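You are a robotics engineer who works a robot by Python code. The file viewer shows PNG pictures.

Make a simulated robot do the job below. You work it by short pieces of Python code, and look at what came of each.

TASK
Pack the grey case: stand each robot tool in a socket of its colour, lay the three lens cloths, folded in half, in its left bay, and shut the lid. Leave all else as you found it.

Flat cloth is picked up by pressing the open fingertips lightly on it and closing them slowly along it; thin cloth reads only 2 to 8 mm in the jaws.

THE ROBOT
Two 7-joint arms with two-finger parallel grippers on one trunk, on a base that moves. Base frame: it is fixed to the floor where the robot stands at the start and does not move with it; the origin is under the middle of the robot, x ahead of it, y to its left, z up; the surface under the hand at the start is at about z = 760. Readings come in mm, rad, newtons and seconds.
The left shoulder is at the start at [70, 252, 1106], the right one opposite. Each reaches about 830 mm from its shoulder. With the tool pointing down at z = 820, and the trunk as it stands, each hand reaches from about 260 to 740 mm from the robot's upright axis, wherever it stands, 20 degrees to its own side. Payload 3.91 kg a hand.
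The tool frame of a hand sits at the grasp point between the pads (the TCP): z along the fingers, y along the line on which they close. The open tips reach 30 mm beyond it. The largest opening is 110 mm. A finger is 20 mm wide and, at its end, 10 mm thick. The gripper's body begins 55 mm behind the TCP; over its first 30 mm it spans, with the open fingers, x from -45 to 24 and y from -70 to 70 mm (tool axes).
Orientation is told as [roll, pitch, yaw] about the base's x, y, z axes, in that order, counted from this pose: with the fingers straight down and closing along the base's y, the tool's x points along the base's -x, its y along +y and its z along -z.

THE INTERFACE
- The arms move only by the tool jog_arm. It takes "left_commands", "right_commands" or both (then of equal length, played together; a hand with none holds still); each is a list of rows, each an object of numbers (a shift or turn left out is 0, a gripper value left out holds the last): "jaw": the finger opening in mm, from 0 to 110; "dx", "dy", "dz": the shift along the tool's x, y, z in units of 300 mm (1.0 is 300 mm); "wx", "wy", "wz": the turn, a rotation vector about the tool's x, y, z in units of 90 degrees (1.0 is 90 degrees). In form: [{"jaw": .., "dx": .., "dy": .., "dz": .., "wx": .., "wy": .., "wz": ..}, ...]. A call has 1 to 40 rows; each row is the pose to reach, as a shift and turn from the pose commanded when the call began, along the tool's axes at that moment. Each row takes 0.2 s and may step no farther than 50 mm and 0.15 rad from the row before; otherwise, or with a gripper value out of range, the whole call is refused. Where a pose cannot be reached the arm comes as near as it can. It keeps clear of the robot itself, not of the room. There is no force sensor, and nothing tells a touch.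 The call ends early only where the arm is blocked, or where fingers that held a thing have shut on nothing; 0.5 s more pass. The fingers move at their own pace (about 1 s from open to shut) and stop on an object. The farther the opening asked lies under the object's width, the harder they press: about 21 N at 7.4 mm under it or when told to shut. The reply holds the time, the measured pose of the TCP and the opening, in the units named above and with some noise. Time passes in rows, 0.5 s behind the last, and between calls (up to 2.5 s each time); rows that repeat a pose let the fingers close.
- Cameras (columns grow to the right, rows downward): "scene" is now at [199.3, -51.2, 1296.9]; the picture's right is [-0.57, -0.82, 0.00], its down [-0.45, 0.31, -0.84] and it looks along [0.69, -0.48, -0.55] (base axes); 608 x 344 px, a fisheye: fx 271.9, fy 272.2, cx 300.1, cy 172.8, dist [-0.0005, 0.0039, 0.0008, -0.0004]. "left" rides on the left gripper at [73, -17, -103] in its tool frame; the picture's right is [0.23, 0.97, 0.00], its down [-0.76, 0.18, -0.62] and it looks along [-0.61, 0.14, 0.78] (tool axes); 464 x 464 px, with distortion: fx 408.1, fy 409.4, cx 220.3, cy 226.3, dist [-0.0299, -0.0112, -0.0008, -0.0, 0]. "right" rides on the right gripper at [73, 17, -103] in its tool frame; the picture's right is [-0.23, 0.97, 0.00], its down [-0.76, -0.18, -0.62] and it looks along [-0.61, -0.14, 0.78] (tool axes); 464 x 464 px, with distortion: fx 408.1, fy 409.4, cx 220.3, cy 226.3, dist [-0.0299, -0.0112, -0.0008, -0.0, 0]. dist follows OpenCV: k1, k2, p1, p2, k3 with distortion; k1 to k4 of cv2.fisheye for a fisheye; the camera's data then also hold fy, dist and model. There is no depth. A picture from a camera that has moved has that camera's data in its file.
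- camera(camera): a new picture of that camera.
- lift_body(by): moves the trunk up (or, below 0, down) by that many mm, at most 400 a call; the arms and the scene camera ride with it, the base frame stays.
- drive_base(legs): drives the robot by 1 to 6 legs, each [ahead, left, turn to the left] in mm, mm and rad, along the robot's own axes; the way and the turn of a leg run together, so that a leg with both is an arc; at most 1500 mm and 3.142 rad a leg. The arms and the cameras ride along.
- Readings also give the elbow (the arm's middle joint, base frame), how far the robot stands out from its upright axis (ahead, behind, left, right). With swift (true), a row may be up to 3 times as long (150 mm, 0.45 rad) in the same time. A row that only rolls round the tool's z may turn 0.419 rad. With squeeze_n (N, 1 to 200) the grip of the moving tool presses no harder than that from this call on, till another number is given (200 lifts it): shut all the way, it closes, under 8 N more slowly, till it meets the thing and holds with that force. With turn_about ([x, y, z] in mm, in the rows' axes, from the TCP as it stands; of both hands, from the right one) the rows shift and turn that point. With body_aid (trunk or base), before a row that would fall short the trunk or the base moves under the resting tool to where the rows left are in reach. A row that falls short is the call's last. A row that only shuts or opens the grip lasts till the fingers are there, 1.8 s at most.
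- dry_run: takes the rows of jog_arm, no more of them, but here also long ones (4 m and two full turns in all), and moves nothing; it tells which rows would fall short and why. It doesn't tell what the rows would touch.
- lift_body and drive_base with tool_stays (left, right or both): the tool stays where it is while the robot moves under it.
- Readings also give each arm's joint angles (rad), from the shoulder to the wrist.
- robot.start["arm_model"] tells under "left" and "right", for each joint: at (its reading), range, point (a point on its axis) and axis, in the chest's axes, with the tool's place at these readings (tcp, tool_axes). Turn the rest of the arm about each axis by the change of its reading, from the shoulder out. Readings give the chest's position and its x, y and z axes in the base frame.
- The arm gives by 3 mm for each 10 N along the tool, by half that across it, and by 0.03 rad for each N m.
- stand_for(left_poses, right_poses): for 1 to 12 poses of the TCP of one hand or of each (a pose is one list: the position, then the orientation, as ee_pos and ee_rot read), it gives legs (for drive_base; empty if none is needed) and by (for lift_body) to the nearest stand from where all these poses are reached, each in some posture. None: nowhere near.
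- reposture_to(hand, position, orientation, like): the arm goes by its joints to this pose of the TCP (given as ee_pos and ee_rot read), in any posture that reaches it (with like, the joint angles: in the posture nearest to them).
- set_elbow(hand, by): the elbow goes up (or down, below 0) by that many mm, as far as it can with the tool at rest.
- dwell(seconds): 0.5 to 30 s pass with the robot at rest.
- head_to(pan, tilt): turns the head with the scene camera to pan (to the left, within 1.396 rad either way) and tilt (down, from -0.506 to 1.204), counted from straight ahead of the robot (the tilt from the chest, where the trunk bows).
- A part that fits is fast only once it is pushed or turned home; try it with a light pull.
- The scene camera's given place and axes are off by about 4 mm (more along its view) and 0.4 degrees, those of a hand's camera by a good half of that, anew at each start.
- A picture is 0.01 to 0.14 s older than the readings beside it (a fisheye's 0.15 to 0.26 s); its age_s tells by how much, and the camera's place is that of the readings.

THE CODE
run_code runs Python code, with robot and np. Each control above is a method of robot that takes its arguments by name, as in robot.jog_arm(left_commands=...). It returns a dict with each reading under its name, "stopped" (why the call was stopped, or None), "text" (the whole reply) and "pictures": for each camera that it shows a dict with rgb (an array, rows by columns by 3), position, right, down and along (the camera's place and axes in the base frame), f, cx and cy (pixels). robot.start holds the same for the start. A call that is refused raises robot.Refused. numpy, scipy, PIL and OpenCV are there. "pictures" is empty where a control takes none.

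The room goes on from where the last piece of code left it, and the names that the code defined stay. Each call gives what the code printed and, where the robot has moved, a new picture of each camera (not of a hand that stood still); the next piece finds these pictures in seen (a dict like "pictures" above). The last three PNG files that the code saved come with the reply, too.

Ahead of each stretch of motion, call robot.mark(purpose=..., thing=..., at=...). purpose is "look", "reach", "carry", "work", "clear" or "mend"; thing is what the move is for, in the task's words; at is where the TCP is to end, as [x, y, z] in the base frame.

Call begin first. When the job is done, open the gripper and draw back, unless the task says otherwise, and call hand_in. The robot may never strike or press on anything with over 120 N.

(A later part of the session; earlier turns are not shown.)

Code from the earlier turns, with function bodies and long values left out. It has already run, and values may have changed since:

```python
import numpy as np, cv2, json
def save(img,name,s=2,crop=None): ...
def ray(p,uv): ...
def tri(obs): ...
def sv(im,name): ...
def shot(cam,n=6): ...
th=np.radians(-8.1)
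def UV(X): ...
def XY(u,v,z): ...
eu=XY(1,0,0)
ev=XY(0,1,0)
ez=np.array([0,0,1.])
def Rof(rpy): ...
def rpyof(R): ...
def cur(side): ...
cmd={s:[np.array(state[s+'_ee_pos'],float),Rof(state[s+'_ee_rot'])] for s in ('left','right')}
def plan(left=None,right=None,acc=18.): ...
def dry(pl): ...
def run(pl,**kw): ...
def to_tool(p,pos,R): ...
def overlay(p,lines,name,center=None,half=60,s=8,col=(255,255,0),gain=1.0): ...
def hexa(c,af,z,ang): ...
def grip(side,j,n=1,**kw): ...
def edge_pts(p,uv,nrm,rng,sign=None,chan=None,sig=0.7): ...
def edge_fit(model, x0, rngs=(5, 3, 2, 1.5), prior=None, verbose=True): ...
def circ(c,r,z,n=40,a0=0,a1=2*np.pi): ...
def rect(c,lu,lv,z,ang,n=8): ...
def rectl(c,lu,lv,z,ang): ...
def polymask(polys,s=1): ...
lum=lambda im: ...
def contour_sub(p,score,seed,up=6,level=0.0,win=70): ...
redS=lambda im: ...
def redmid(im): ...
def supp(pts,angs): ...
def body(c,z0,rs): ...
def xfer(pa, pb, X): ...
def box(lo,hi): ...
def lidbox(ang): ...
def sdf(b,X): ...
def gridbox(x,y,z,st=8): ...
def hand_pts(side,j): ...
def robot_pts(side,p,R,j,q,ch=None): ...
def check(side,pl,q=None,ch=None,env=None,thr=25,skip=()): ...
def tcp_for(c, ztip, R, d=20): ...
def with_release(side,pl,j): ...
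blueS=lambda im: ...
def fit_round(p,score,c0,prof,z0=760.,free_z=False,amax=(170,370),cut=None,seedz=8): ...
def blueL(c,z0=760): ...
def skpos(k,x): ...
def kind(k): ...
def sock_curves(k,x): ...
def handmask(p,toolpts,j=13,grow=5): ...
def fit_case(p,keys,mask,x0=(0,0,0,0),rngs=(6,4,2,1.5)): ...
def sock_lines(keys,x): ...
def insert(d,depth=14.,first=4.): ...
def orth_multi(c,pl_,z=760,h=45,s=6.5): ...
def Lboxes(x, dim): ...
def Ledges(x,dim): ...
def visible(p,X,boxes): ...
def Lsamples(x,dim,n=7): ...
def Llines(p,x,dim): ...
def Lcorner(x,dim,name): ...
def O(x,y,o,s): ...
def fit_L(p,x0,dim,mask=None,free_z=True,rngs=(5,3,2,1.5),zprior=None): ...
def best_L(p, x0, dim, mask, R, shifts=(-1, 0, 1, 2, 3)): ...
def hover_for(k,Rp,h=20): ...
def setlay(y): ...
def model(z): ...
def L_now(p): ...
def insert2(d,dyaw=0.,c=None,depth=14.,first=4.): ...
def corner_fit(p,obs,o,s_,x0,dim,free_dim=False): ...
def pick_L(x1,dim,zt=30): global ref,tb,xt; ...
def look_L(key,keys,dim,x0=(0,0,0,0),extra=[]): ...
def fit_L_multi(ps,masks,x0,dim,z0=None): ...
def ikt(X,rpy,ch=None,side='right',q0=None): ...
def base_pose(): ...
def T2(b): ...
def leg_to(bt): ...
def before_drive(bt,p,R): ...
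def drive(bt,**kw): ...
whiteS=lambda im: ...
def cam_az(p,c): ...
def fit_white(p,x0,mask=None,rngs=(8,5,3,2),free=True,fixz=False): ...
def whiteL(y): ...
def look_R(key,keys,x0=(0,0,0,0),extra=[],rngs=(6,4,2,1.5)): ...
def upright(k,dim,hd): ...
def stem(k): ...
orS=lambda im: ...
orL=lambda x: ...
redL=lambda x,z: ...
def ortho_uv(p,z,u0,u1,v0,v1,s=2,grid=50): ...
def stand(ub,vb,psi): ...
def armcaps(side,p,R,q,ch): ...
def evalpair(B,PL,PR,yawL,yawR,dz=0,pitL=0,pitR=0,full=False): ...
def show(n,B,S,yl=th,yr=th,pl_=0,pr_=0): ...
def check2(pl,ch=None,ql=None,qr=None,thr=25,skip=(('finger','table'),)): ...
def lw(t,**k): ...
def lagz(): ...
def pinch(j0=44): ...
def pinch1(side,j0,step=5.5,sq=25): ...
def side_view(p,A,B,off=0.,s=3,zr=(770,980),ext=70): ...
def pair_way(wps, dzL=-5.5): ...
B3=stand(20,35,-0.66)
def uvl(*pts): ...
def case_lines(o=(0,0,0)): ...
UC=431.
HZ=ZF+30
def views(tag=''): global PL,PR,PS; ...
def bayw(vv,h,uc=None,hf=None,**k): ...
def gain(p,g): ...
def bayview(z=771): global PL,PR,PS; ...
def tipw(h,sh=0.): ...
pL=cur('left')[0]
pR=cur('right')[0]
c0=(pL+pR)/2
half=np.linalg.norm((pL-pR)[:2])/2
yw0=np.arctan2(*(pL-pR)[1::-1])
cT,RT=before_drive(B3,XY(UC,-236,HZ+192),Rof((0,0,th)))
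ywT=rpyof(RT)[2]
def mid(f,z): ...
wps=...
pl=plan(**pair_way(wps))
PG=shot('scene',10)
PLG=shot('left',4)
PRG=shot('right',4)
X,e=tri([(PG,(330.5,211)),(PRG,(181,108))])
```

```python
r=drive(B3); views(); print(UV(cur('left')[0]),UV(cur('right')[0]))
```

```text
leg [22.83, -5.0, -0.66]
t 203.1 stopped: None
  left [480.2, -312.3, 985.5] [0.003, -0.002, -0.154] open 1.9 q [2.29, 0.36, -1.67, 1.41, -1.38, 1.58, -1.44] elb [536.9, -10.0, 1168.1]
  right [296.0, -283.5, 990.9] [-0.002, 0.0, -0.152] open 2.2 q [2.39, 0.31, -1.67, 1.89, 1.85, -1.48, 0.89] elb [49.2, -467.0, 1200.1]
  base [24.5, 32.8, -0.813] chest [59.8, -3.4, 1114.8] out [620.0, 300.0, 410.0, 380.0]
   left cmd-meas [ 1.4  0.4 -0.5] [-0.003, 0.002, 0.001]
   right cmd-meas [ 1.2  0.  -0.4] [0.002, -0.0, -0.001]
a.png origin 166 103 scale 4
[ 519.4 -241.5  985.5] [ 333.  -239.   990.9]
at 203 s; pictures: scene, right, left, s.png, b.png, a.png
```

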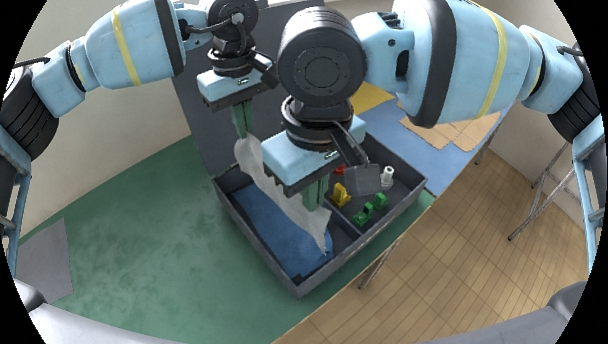

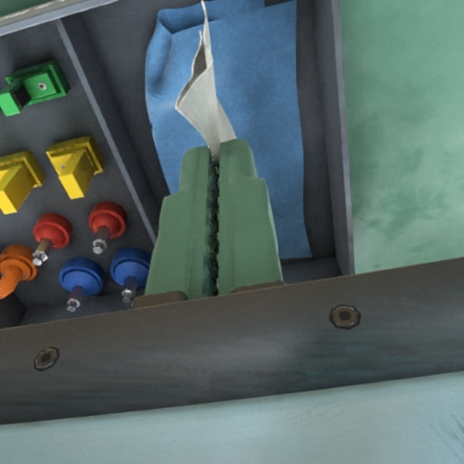

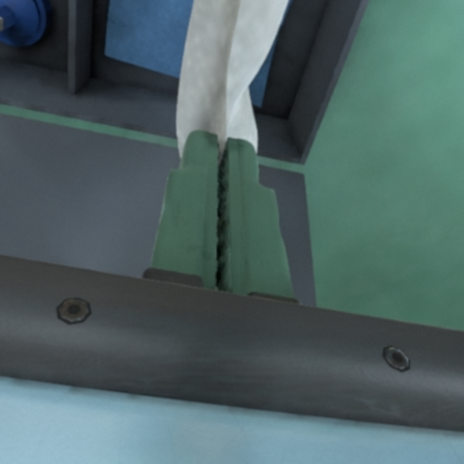

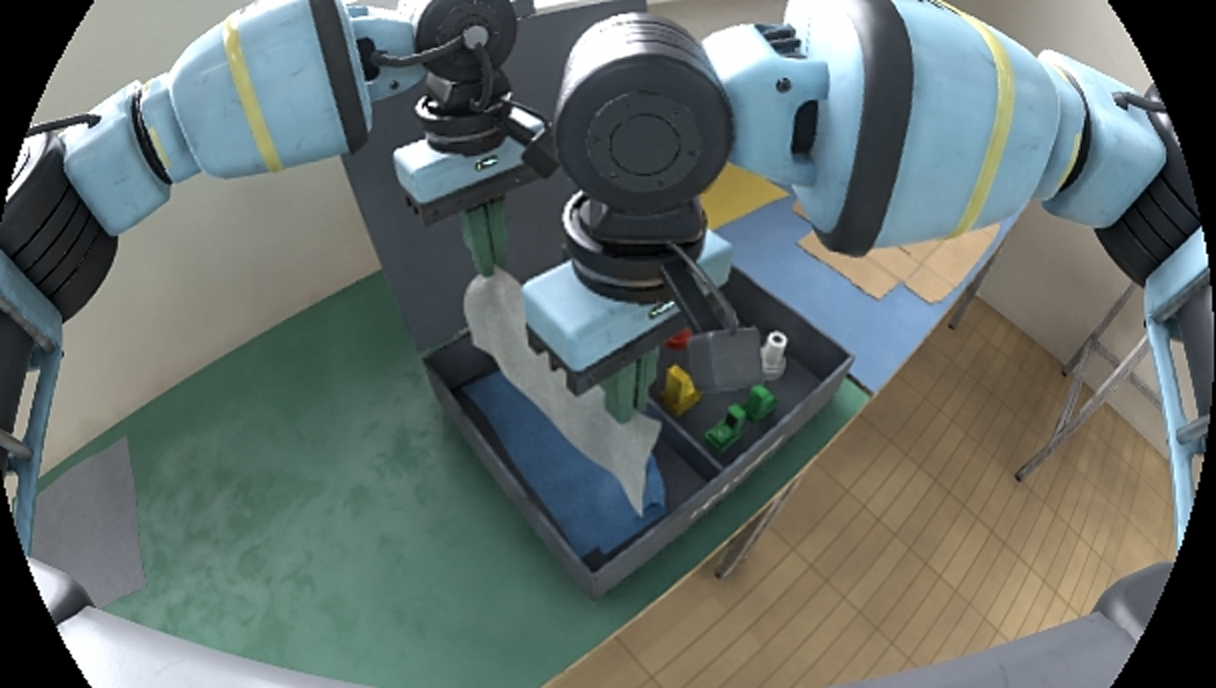

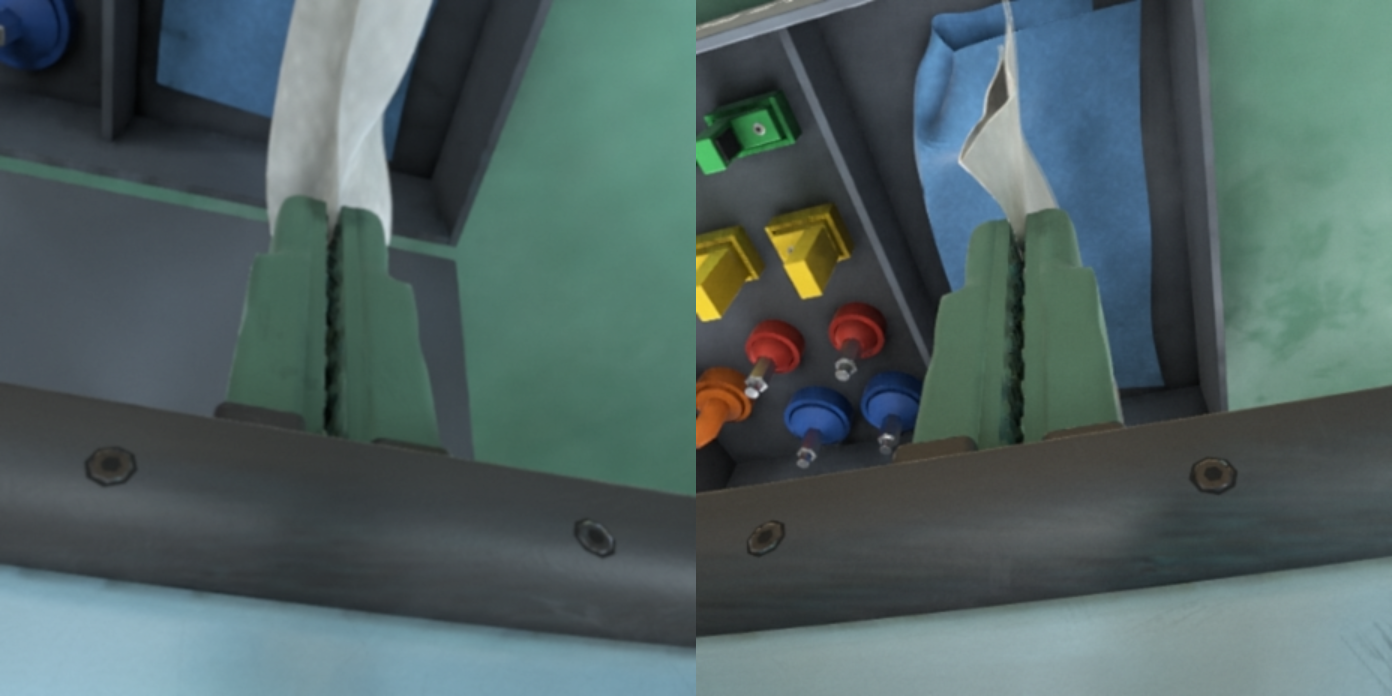

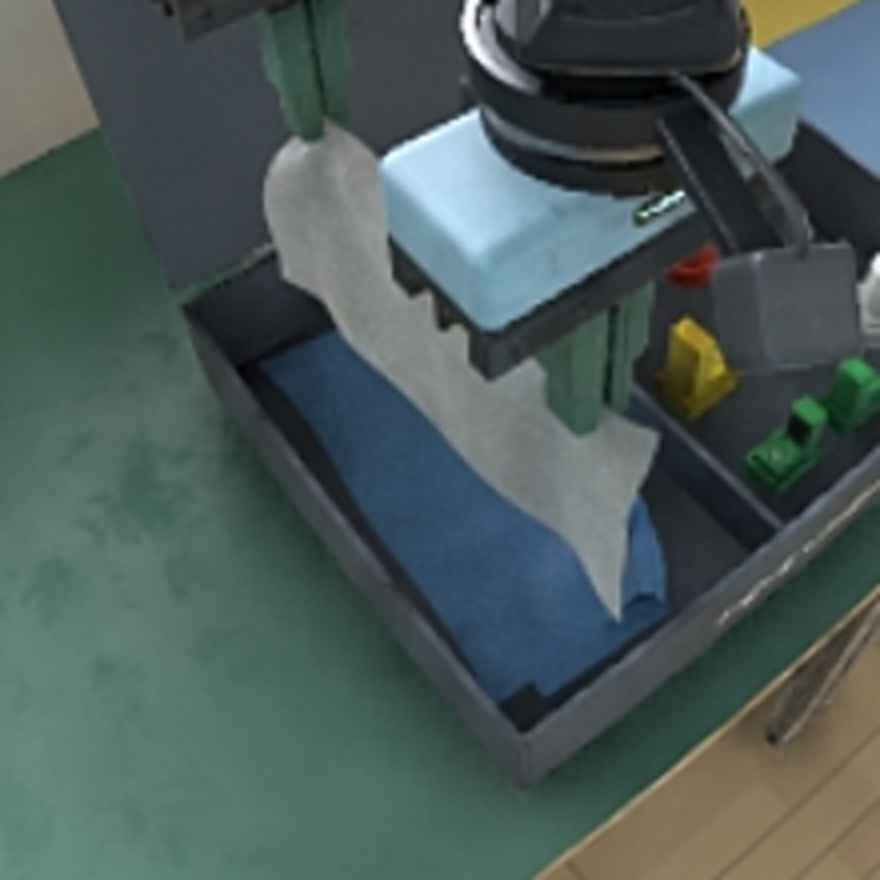

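```python
pl=plan(**pair_way([bayw(-222,152,r=25,v=22),bayw(-188,122,r=8,v=16),bayw(-188,109,r=5,v=10),bayw(-217,98,r=15,v=15),bayw(-290,21,r=6,v=16),bayw(-298,15,v=10)]))
print(len(pl['left'])); check2(pl,thr=15)
robot.mark(purpose='carry',thing='white lens cloth',at=pl['right'][-1][0].tolist())
r=run(pl); bayview(776)
```

```text
17
left end q [2.0, 0.15, -1.78, 1.07, -1.54, 1.33, -1.54] elbow [ 497.6  -69.3 1069.4] margin 0.45 err 0.0 close: {}
right end q [2.12, 0.37, -1.93, 1.81, 1.53, -1.23, 0.77] elbow [  40.4 -487.4 1107.7] margin 0.54 err 0.0 close: {}
arm gap (34, 0)
t 207.1 stopped: None
  left [475.3, -369.3, 808.0] [0.002, -0.005, -0.14] open 2.2 q [2.0, 0.15, -1.78, 1.08, -1.55, 1.34, -1.53] elb [498.0, -69.9, 1069.1]
  right [291.1, -343.1, 814.5] [-0.003, 0.0, -0.145] open 2.2 q [2.12, 0.38, -1.92, 1.82, 1.52, -1.24, 0.77] elb [39.0, -488.8, 1105.0]
  base [24.5, 32.7, -0.813] chest [59.8, -3.9, 1114.6] out [660.0, 300.0, 350.0, 420.0]
at 207 s; pictures: scene, right, left, a.png, b.png
```

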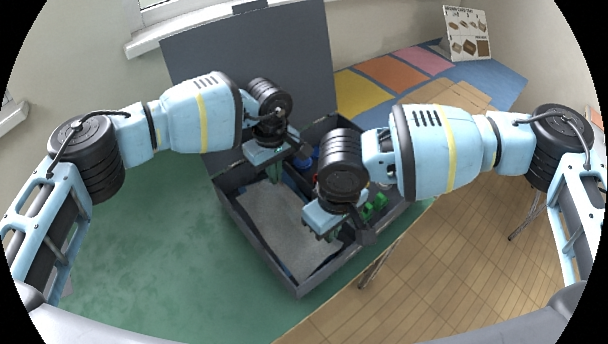

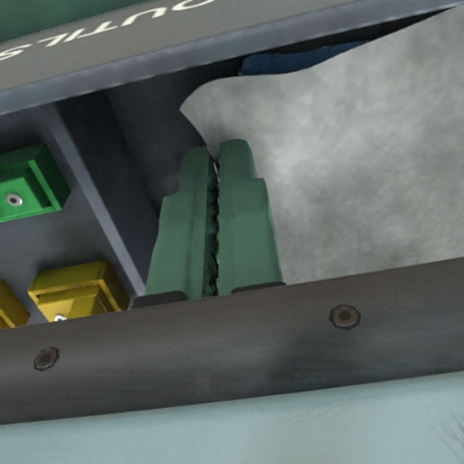

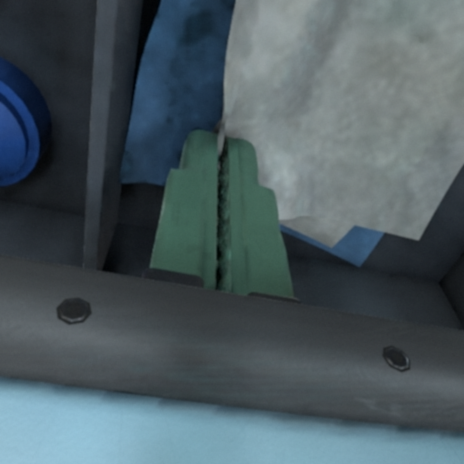

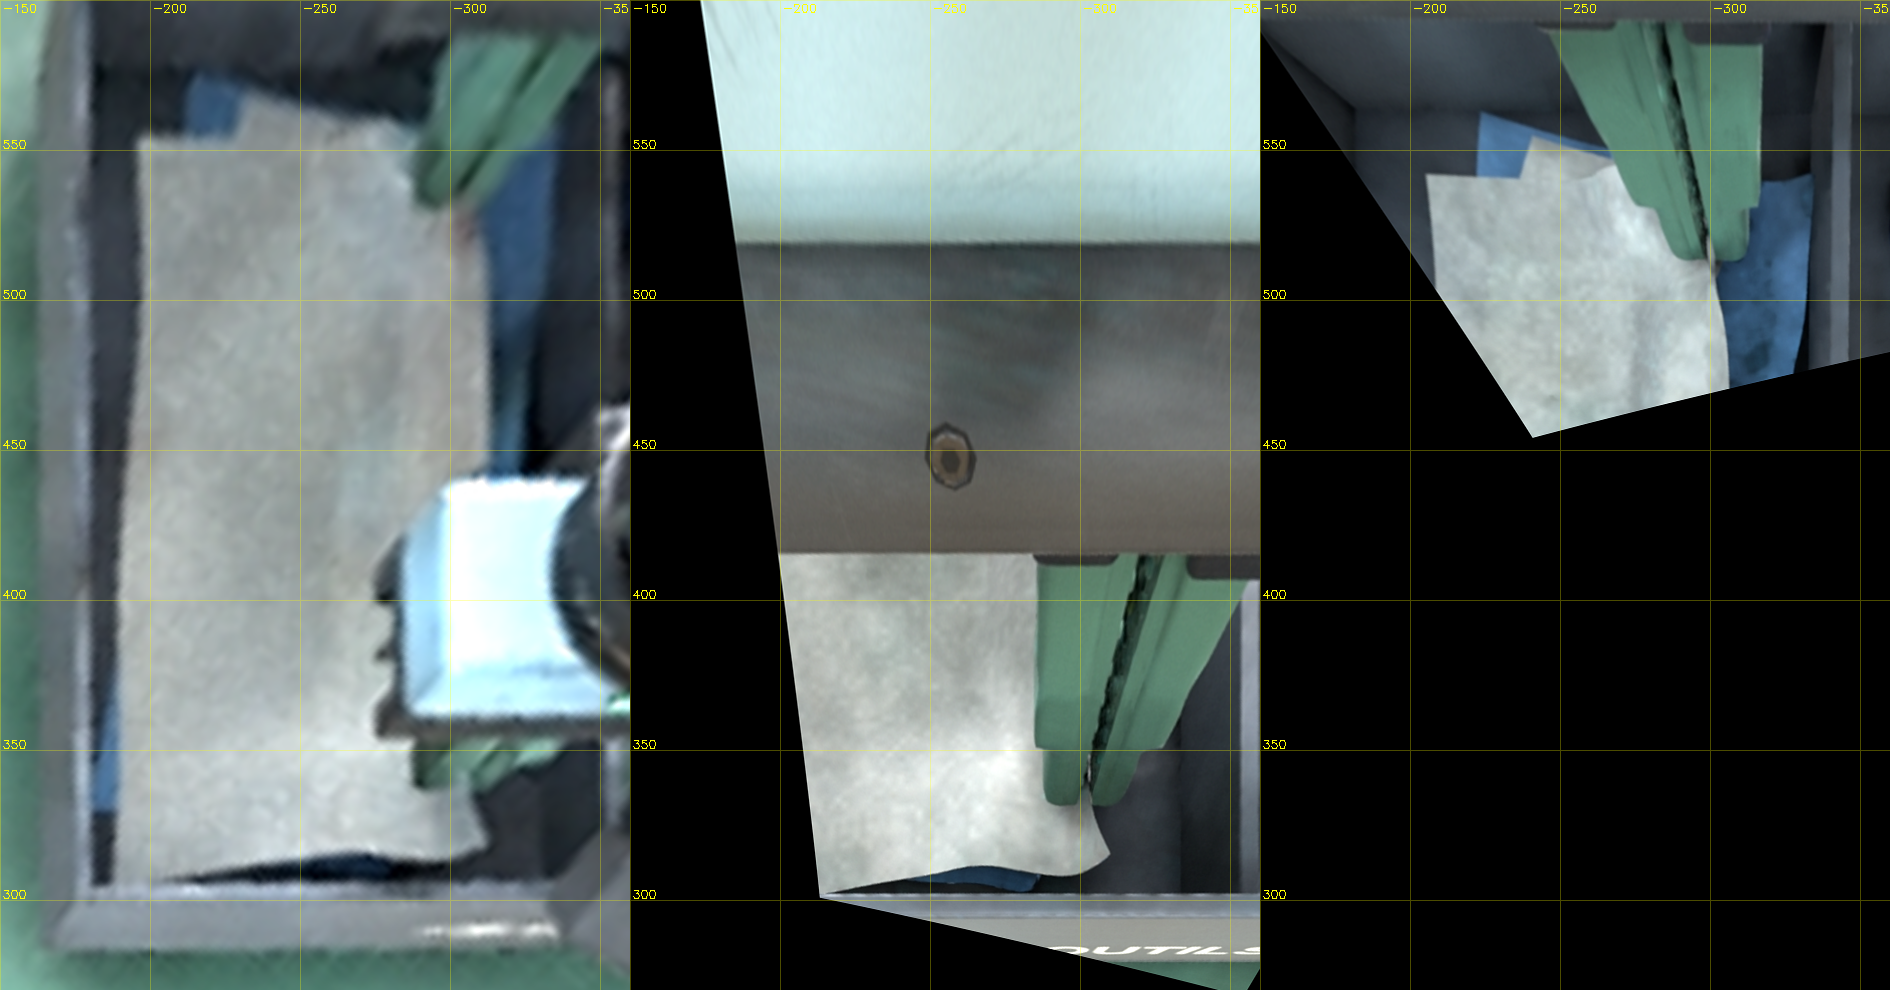

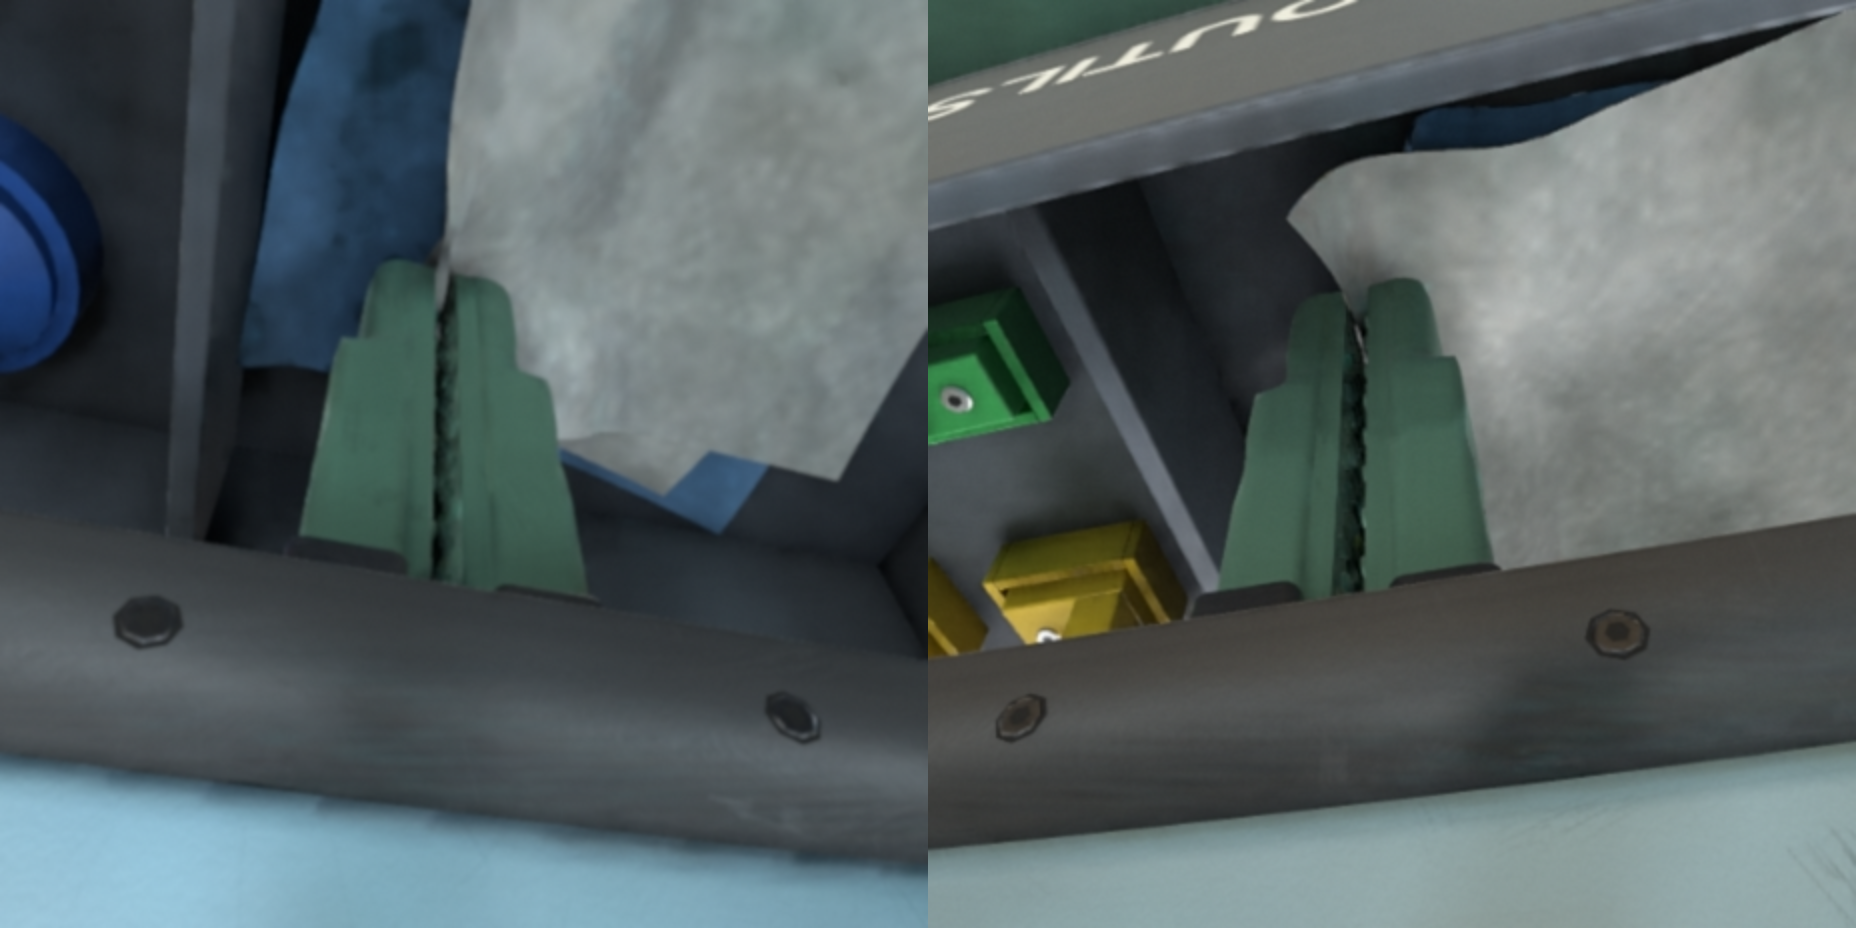

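```python
PL=shot('left',12); PS=shot('scene',16)
im=PL['rgb'][100:300,180:464].astype(float); im=np.clip((im-40)*1.8,0,255).astype(np.uint8); save(im,'a.png',5)
overlay(PS,[],'b.png',center=XY(470,-250,780),half=60,s=9,gain=1.7)
im=PLG['rgb'][0:200,120:340].astype(float); im=np.clip((im-100)*2.2,0,255).astype(np.uint8)
im2=PG['rgb'][120:270,215:345].astype(float); im2=np.clip((im2-50)*2.2,0,255).astype(np.uint8)
sv(np.hstack([cv2.resize(im,(990,900),interpolation=cv2.INTER_CUBIC),cv2.resize(im2,(780,900),interpolation=cv2.INTER_CUBIC)]),'c.png')
```

```text
b.png origin 214 148 scale 9
at 207 s; pictures: a.png, b.png, c.png
```

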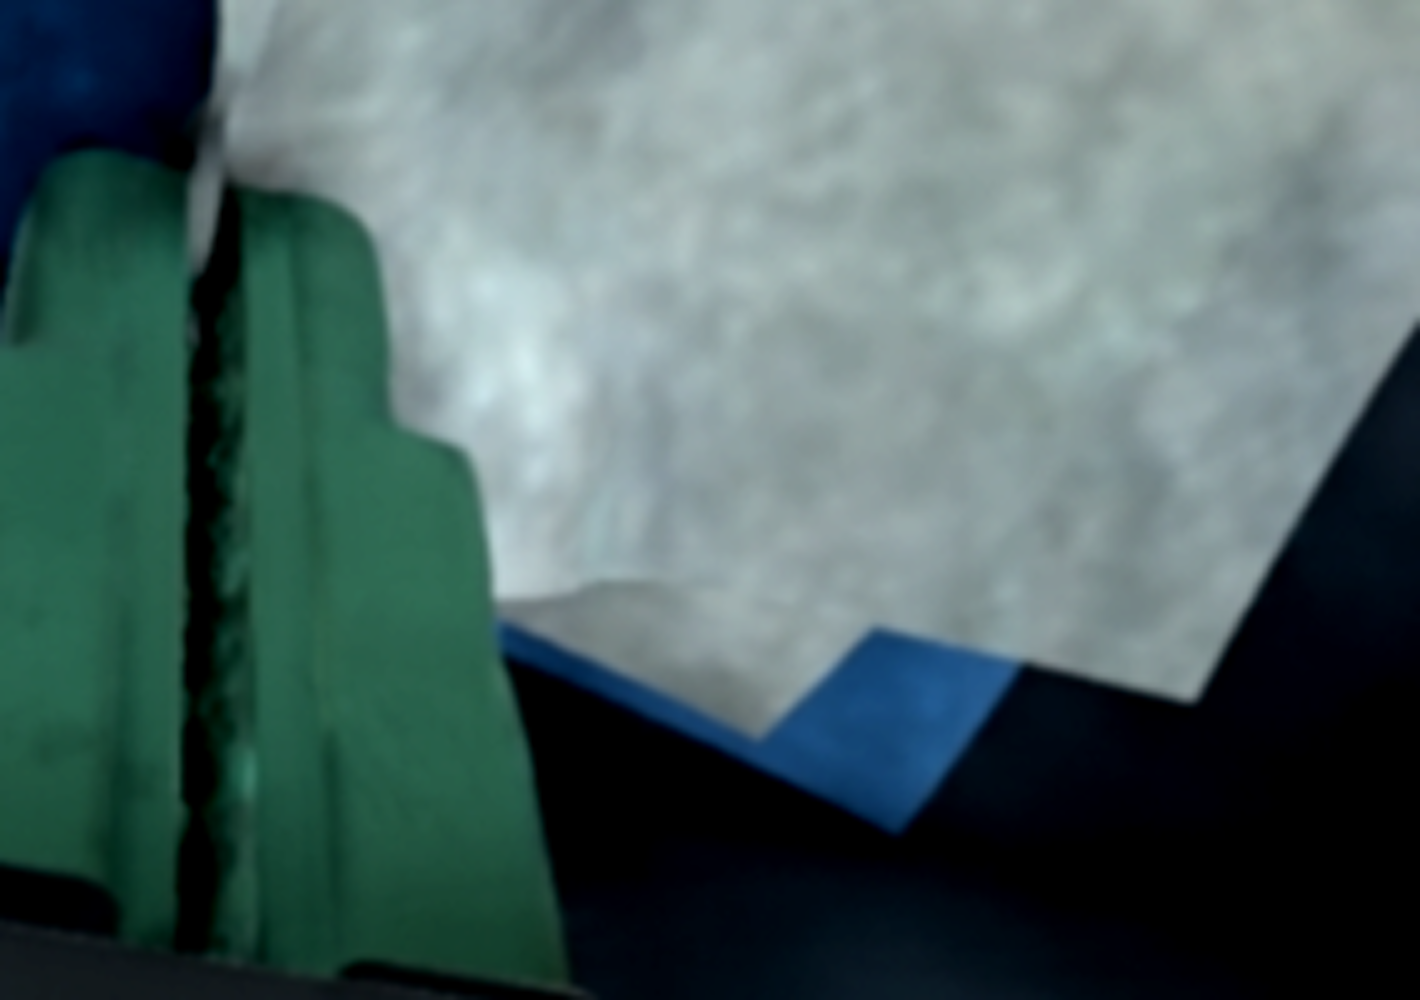

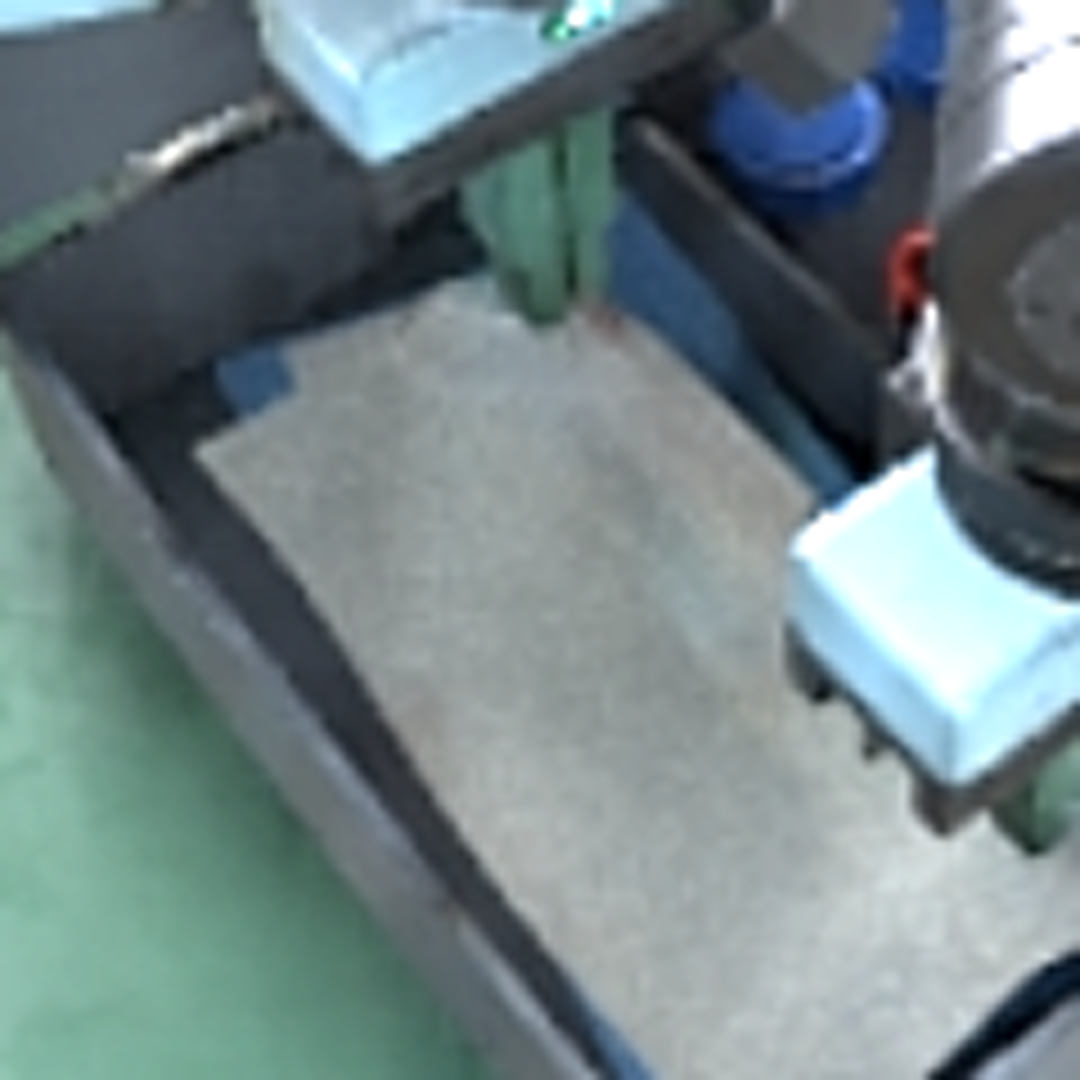

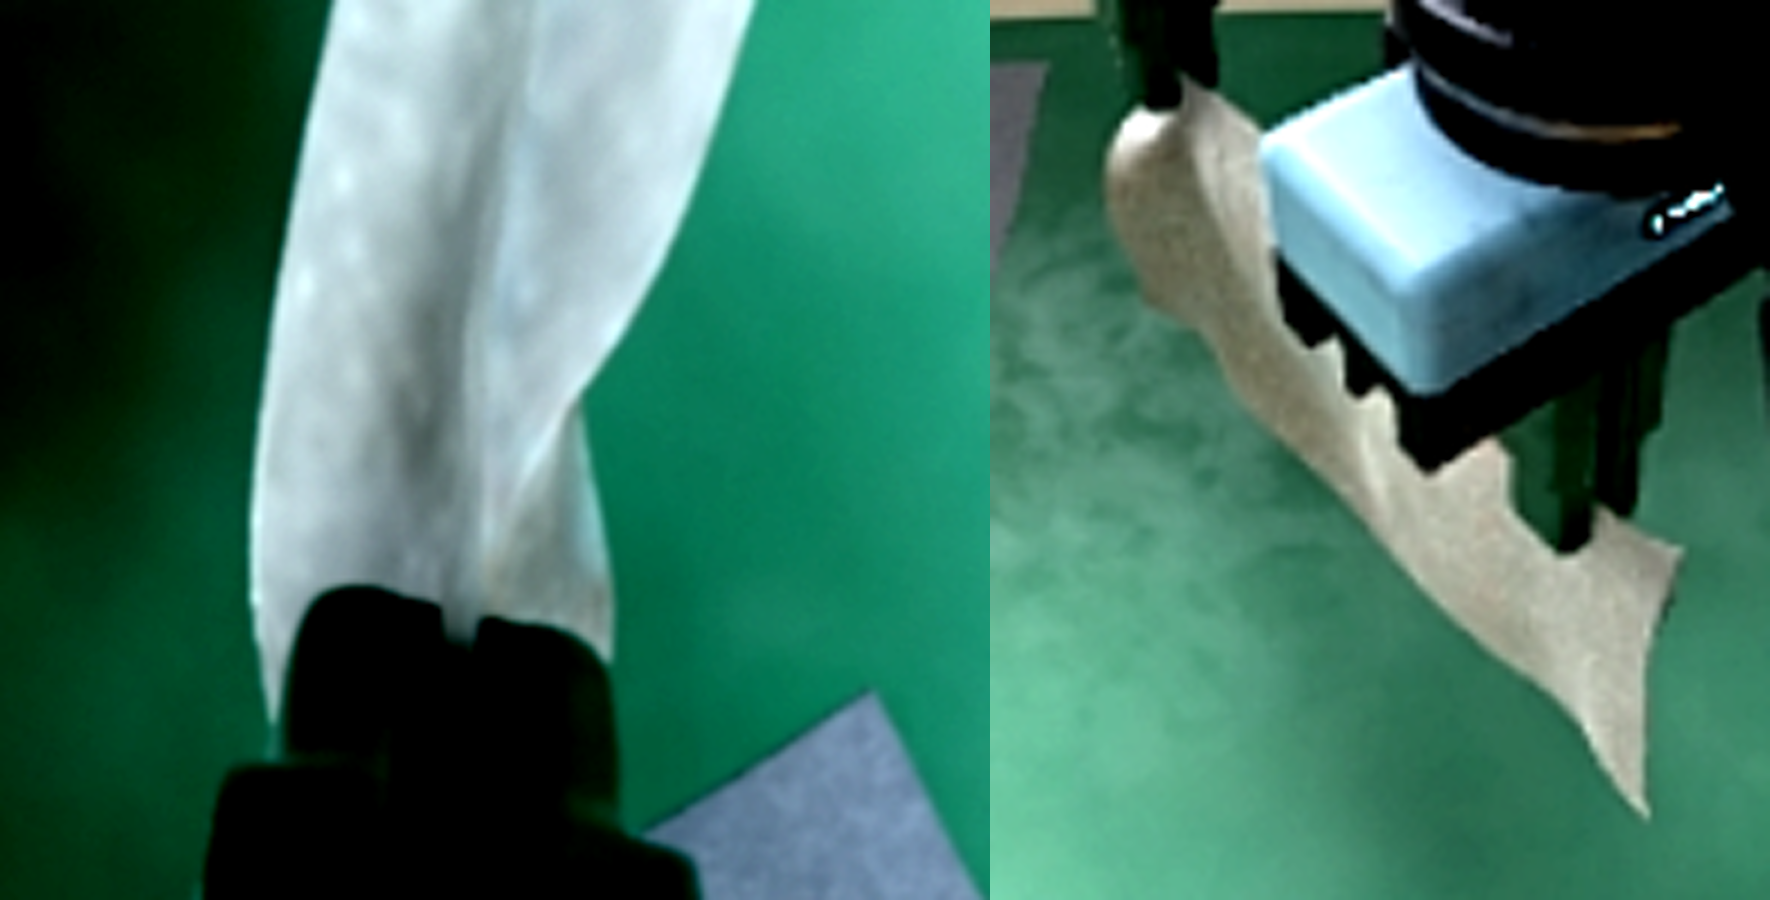

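```python
pl=plan(**pair_way([bayw(-290,30,r=8,v=14),bayw(-222,108,r=20,v=20),bayw(-205,146,v=18)]))
print(len(pl['left'])); check2(pl,thr=15)
robot.mark(purpose='mend',thing='white lens cloth',at=pl['right'][-1][0].tolist())
r=run(pl)
PL=shot('left',6); PS=shot('scene',12); PR=shot('right',6)
overlay(PS,[],'a.png',center=XY(431,-205,830),half=75,s=7,gain=1.5)
sv(np.hstack([cv2.resize(PL['rgb'],None,fx=2,fy=2),cv2.resize(PR['rgb'],None,fx=2,fy=2)]),'b.png')
```

```text
10
left end q [2.23, 0.49, -1.7, 1.58, -1.44, 1.51, -1.39] elbow [ 558.6   23.8 1145.2] margin 0.5 err 0.0 close: {}
right end q [2.32, 0.22, -1.71, 1.9, 1.76, -1.41, 0.97] elbow [  78.5 -455.5 1176.9] margin 0.59 err 0.0 close: {}
arm gap (34, 0)
t 209.6 stopped: None
  left [488.5, -276.9, 939.4] [0.005, 0.002, -0.138] open 1.9 q [2.23, 0.48, -1.7, 1.58, -1.44, 1.51, -1.38] elb [558.1, 22.0, 1144.9]
  right [304.3, -251.2, 944.5] [-0.003, 0.0, -0.145] open 2.2 q [2.33, 0.23, -1.72, 1.9, 1.76, -1.41, 0.98] elb [78.1, -456.0, 1179.2]
  base [24.5, 32.7, -0.813] chest [59.9, -4.3, 1114.1] out [600.0, 300.0, 450.0, 360.0]
a.png origin 190 144 scale 7
at 210 s; pictures: scene, right, left, a.png, b.png
```

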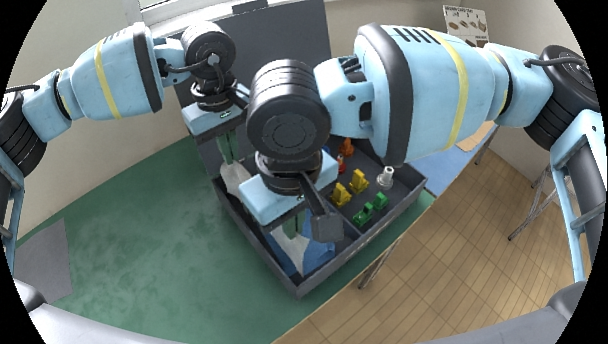

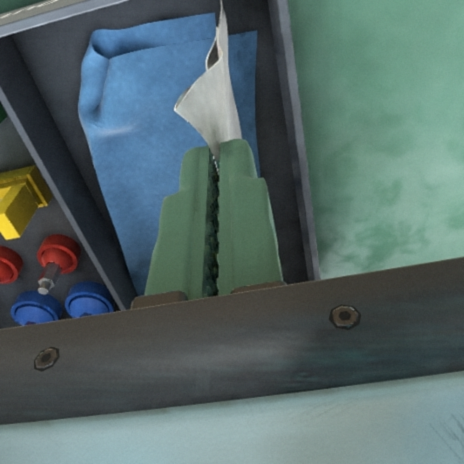

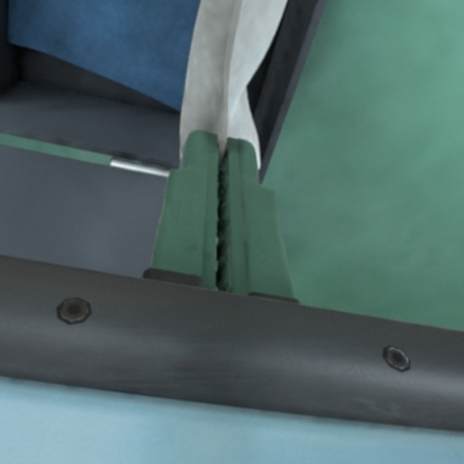

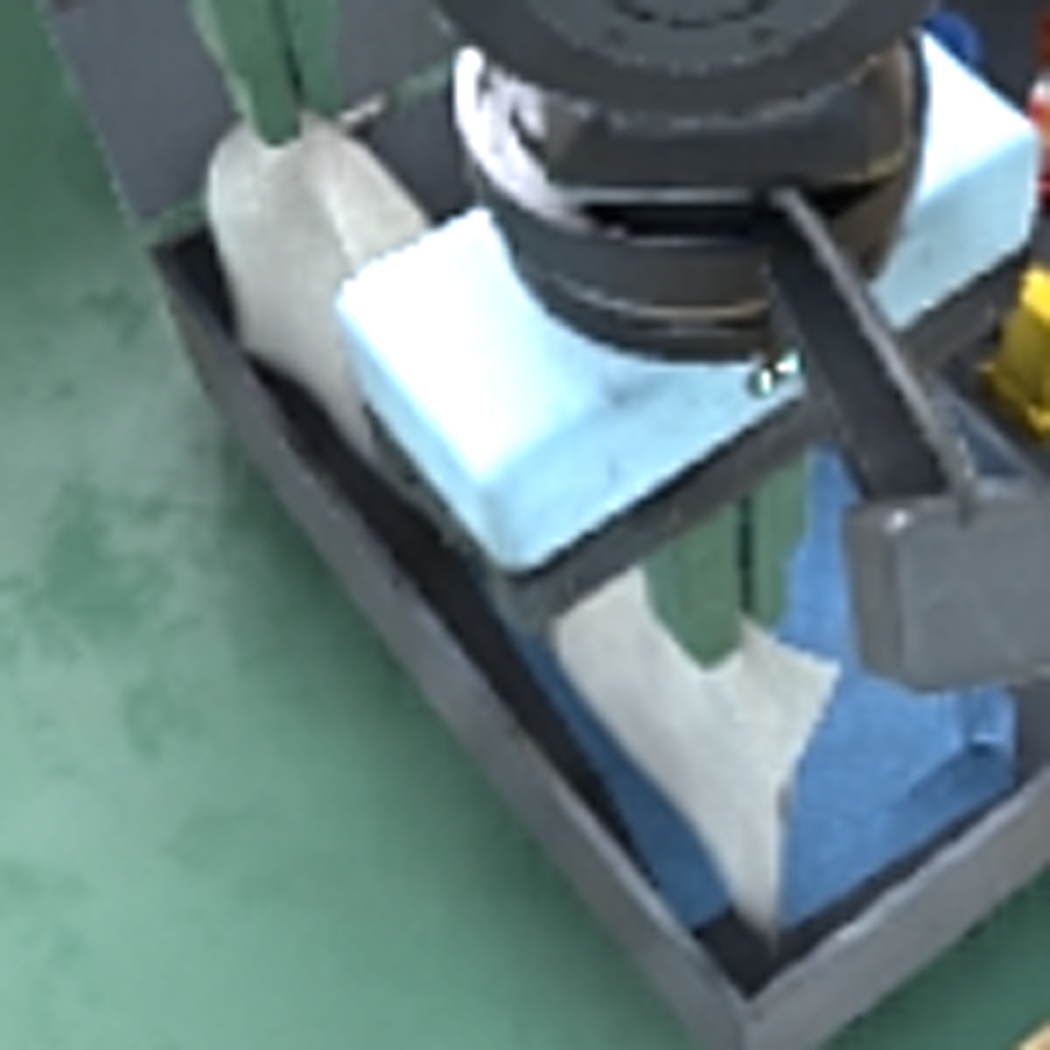

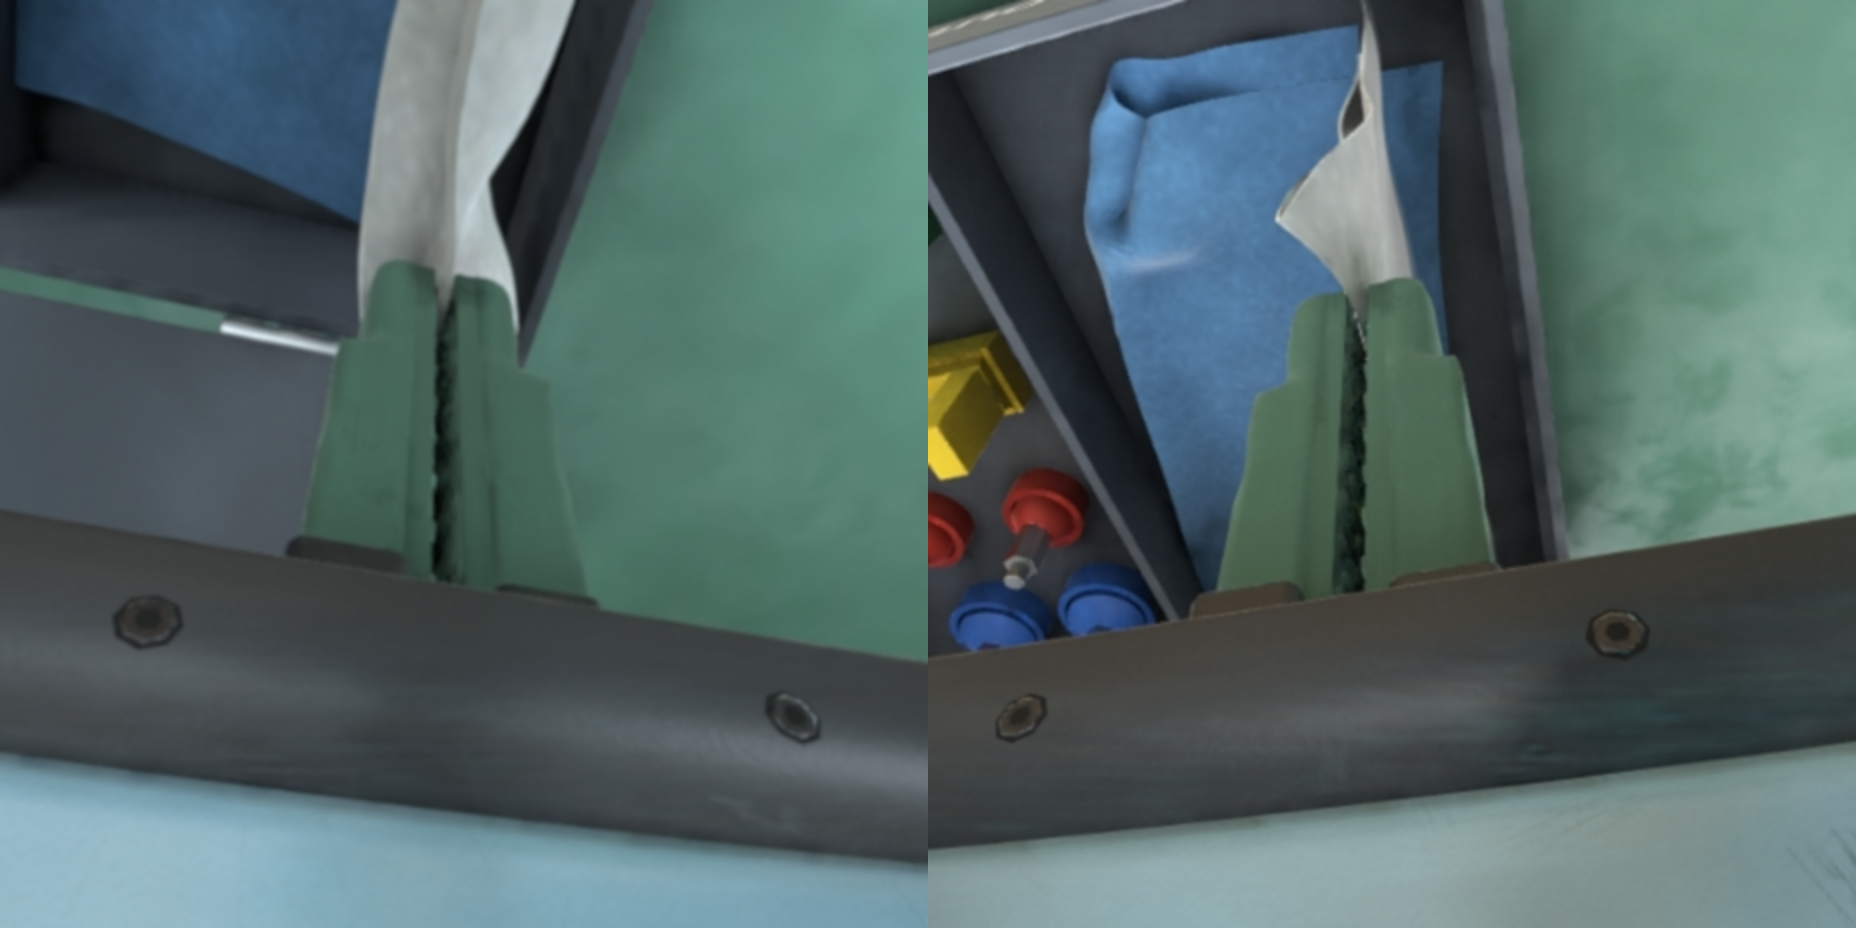

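```python
def on_u(p,px,u): 
    d=ray(p,px); o=np.array(p['position']); return UV(o+d*(u-o@eu)/(d@eu))
def on_v(p,px,v): 
    d=ray(p,px); o=np.array(p['position']); return UV(o+d*(v-o@ev)/(d@ev))
for u in (535,545,555): print('far corner u',u,on_u(PS,(225,194),u))
for v in (-195,-205,-215):
    print(v,[np.round(on_v(PS,(190+x/7-.5,144+y/7-.5),v)).tolist() for x,y in ((245,350),(300,380),(370,460),(555,640),(620,740),(700,840),(775,940))])
print('cam',UV(PS['position']))
# earlier free-hanging view, in the pair's own frame
A=np.array([578.8,60.5,985.7]); B=np.array([417.4,-31.6,990.9]); e=(A-B)*[1,1,0]; e/=np.linalg.norm(e); n=np.cross(ez,e)
for off in (-5,5,15):
    out=[]
    for x,y in ((1145,300),(1195,325),(1245,400),(1370,510),(1450,610),(1560,700),(1645,815)):
        px=((x-990)/6+215-.5,y/6+120-.5); d=ray(PG,px); o=np.array(PG['position']); X=o+d*((B+n*off-o)@n)/(d@n)
        out.append([round((X-B)@e),round(B[2]-30-X[2])])
    print(off,out)
```

```text
far corner u 535 [ 535.  -172.1  828.9]
far corner u 545 [ 545.  -174.4  816.4]
far corner u 555 [ 555.  -176.7  804. ]
-195 [[638.0, -195.0, 703.0], [573.0, -195.0, 755.0], [521.0, -195.0, 768.0], [408.0, -195.0, 815.0], [379.0, -195.0, 799.0], [344.0, -195.0, 796.0], [312.0, -195.0, 786.0]]
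-205 [[682.0, -205.0, 649.0], [611.0, -205.0, 705.0], [554.0, -205.0, 720.0], [429.0, -205.0, 771.0], [398.0, -205.0, 754.0], [359.0, -205.0, 750.0], [324.0, -205.0, 740.0]]
-215 [[726.0, -215.0, 595.0], [648.0, -215.0, 656.0], [587.0, -215.0, 672.0], [451.0, -215.0, 728.0], [418.0, -215.0, 708.0], [375.0, -215.0, 705.0], [337.0, -215.0, 693.0]]
cam [ 179.2  -90.1 1271.7]
-5 [[282, 178], [233, 149], [199, 161], [115, 135], [70, 141], [15, 120], [-26, 133]]
5 [[254, 146], [208, 119], [176, 130], [97, 106], [56, 111], [4, 92], [-34, 104]]
15 [[225, 114], [182, 89], [153, 99], [79, 76], [41, 82], [-7, 64], [-43, 75]]
at 210 s; pictures: none, as the robot has not moved
```

```python
pl=plan(**pair_way([bayw(-176,131,r=1,v=16)]))
pl2_w=[bayw(-212,114,r=15,v=18),bayw(-247,93,r=15,v=18),bayw(-277,58,r=15,v=18),bayw(-295,24,r=6,v=16),bayw(-301,16,v=10)]
robot.mark(purpose='mend',thing='white lens cloth',at=XY(UC-half,-301,HZ+16).tolist())
sav={k:list(v) for k,v in cmd.items()}
for s_ in cmd: cmd[s_]=[pl[s_][-1][0],pl[s_][-1][1]]
pl2=plan(**pair_way(pl2_w)); cmd.update(sav)
plx={k:pl[k]+pl2[k] for k in pl}; print(len(plx['left'])); check2(plx,thr=15)
r=run(plx); bayview(776)
```

```text
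14
left end q [2.0, 0.14, -1.77, 1.06, -1.54, 1.34, -1.55] elbow [ 496.3  -71.7 1068.5] margin 0.51 err 0.0 close: {}
right end q [2.12, 0.38, -1.92, 1.81, 1.53, -1.24, 0.76] elbow [  38.3 -489.3 1106.2] margin 0.55 err 0.0 close: {}
arm gap (34, 0)
t 213.5 stopped: None
  left [474.8, -372.8, 809.1] [0.003, 0.0, -0.14] open 1.9 q [1.98, 0.13, -1.76, 1.04, -1.56, 1.35, -1.55] elb [493.1, -73.0, 1068.0]
  right [290.4, -346.5, 814.6] [-0.003, 0.0, -0.145] open 2.2 q [2.11, 0.38, -1.92, 1.81, 1.52, -1.24, 0.76] elb [37.0, -488.9, 1107.0]
  base [24.5, 32.7, -0.813] chest [59.4, -3.7, 1117.2] out [660.0, 300.0, 340.0, 420.0]
at 214 s; pictures: scene, right, left, a.png, b.png
```

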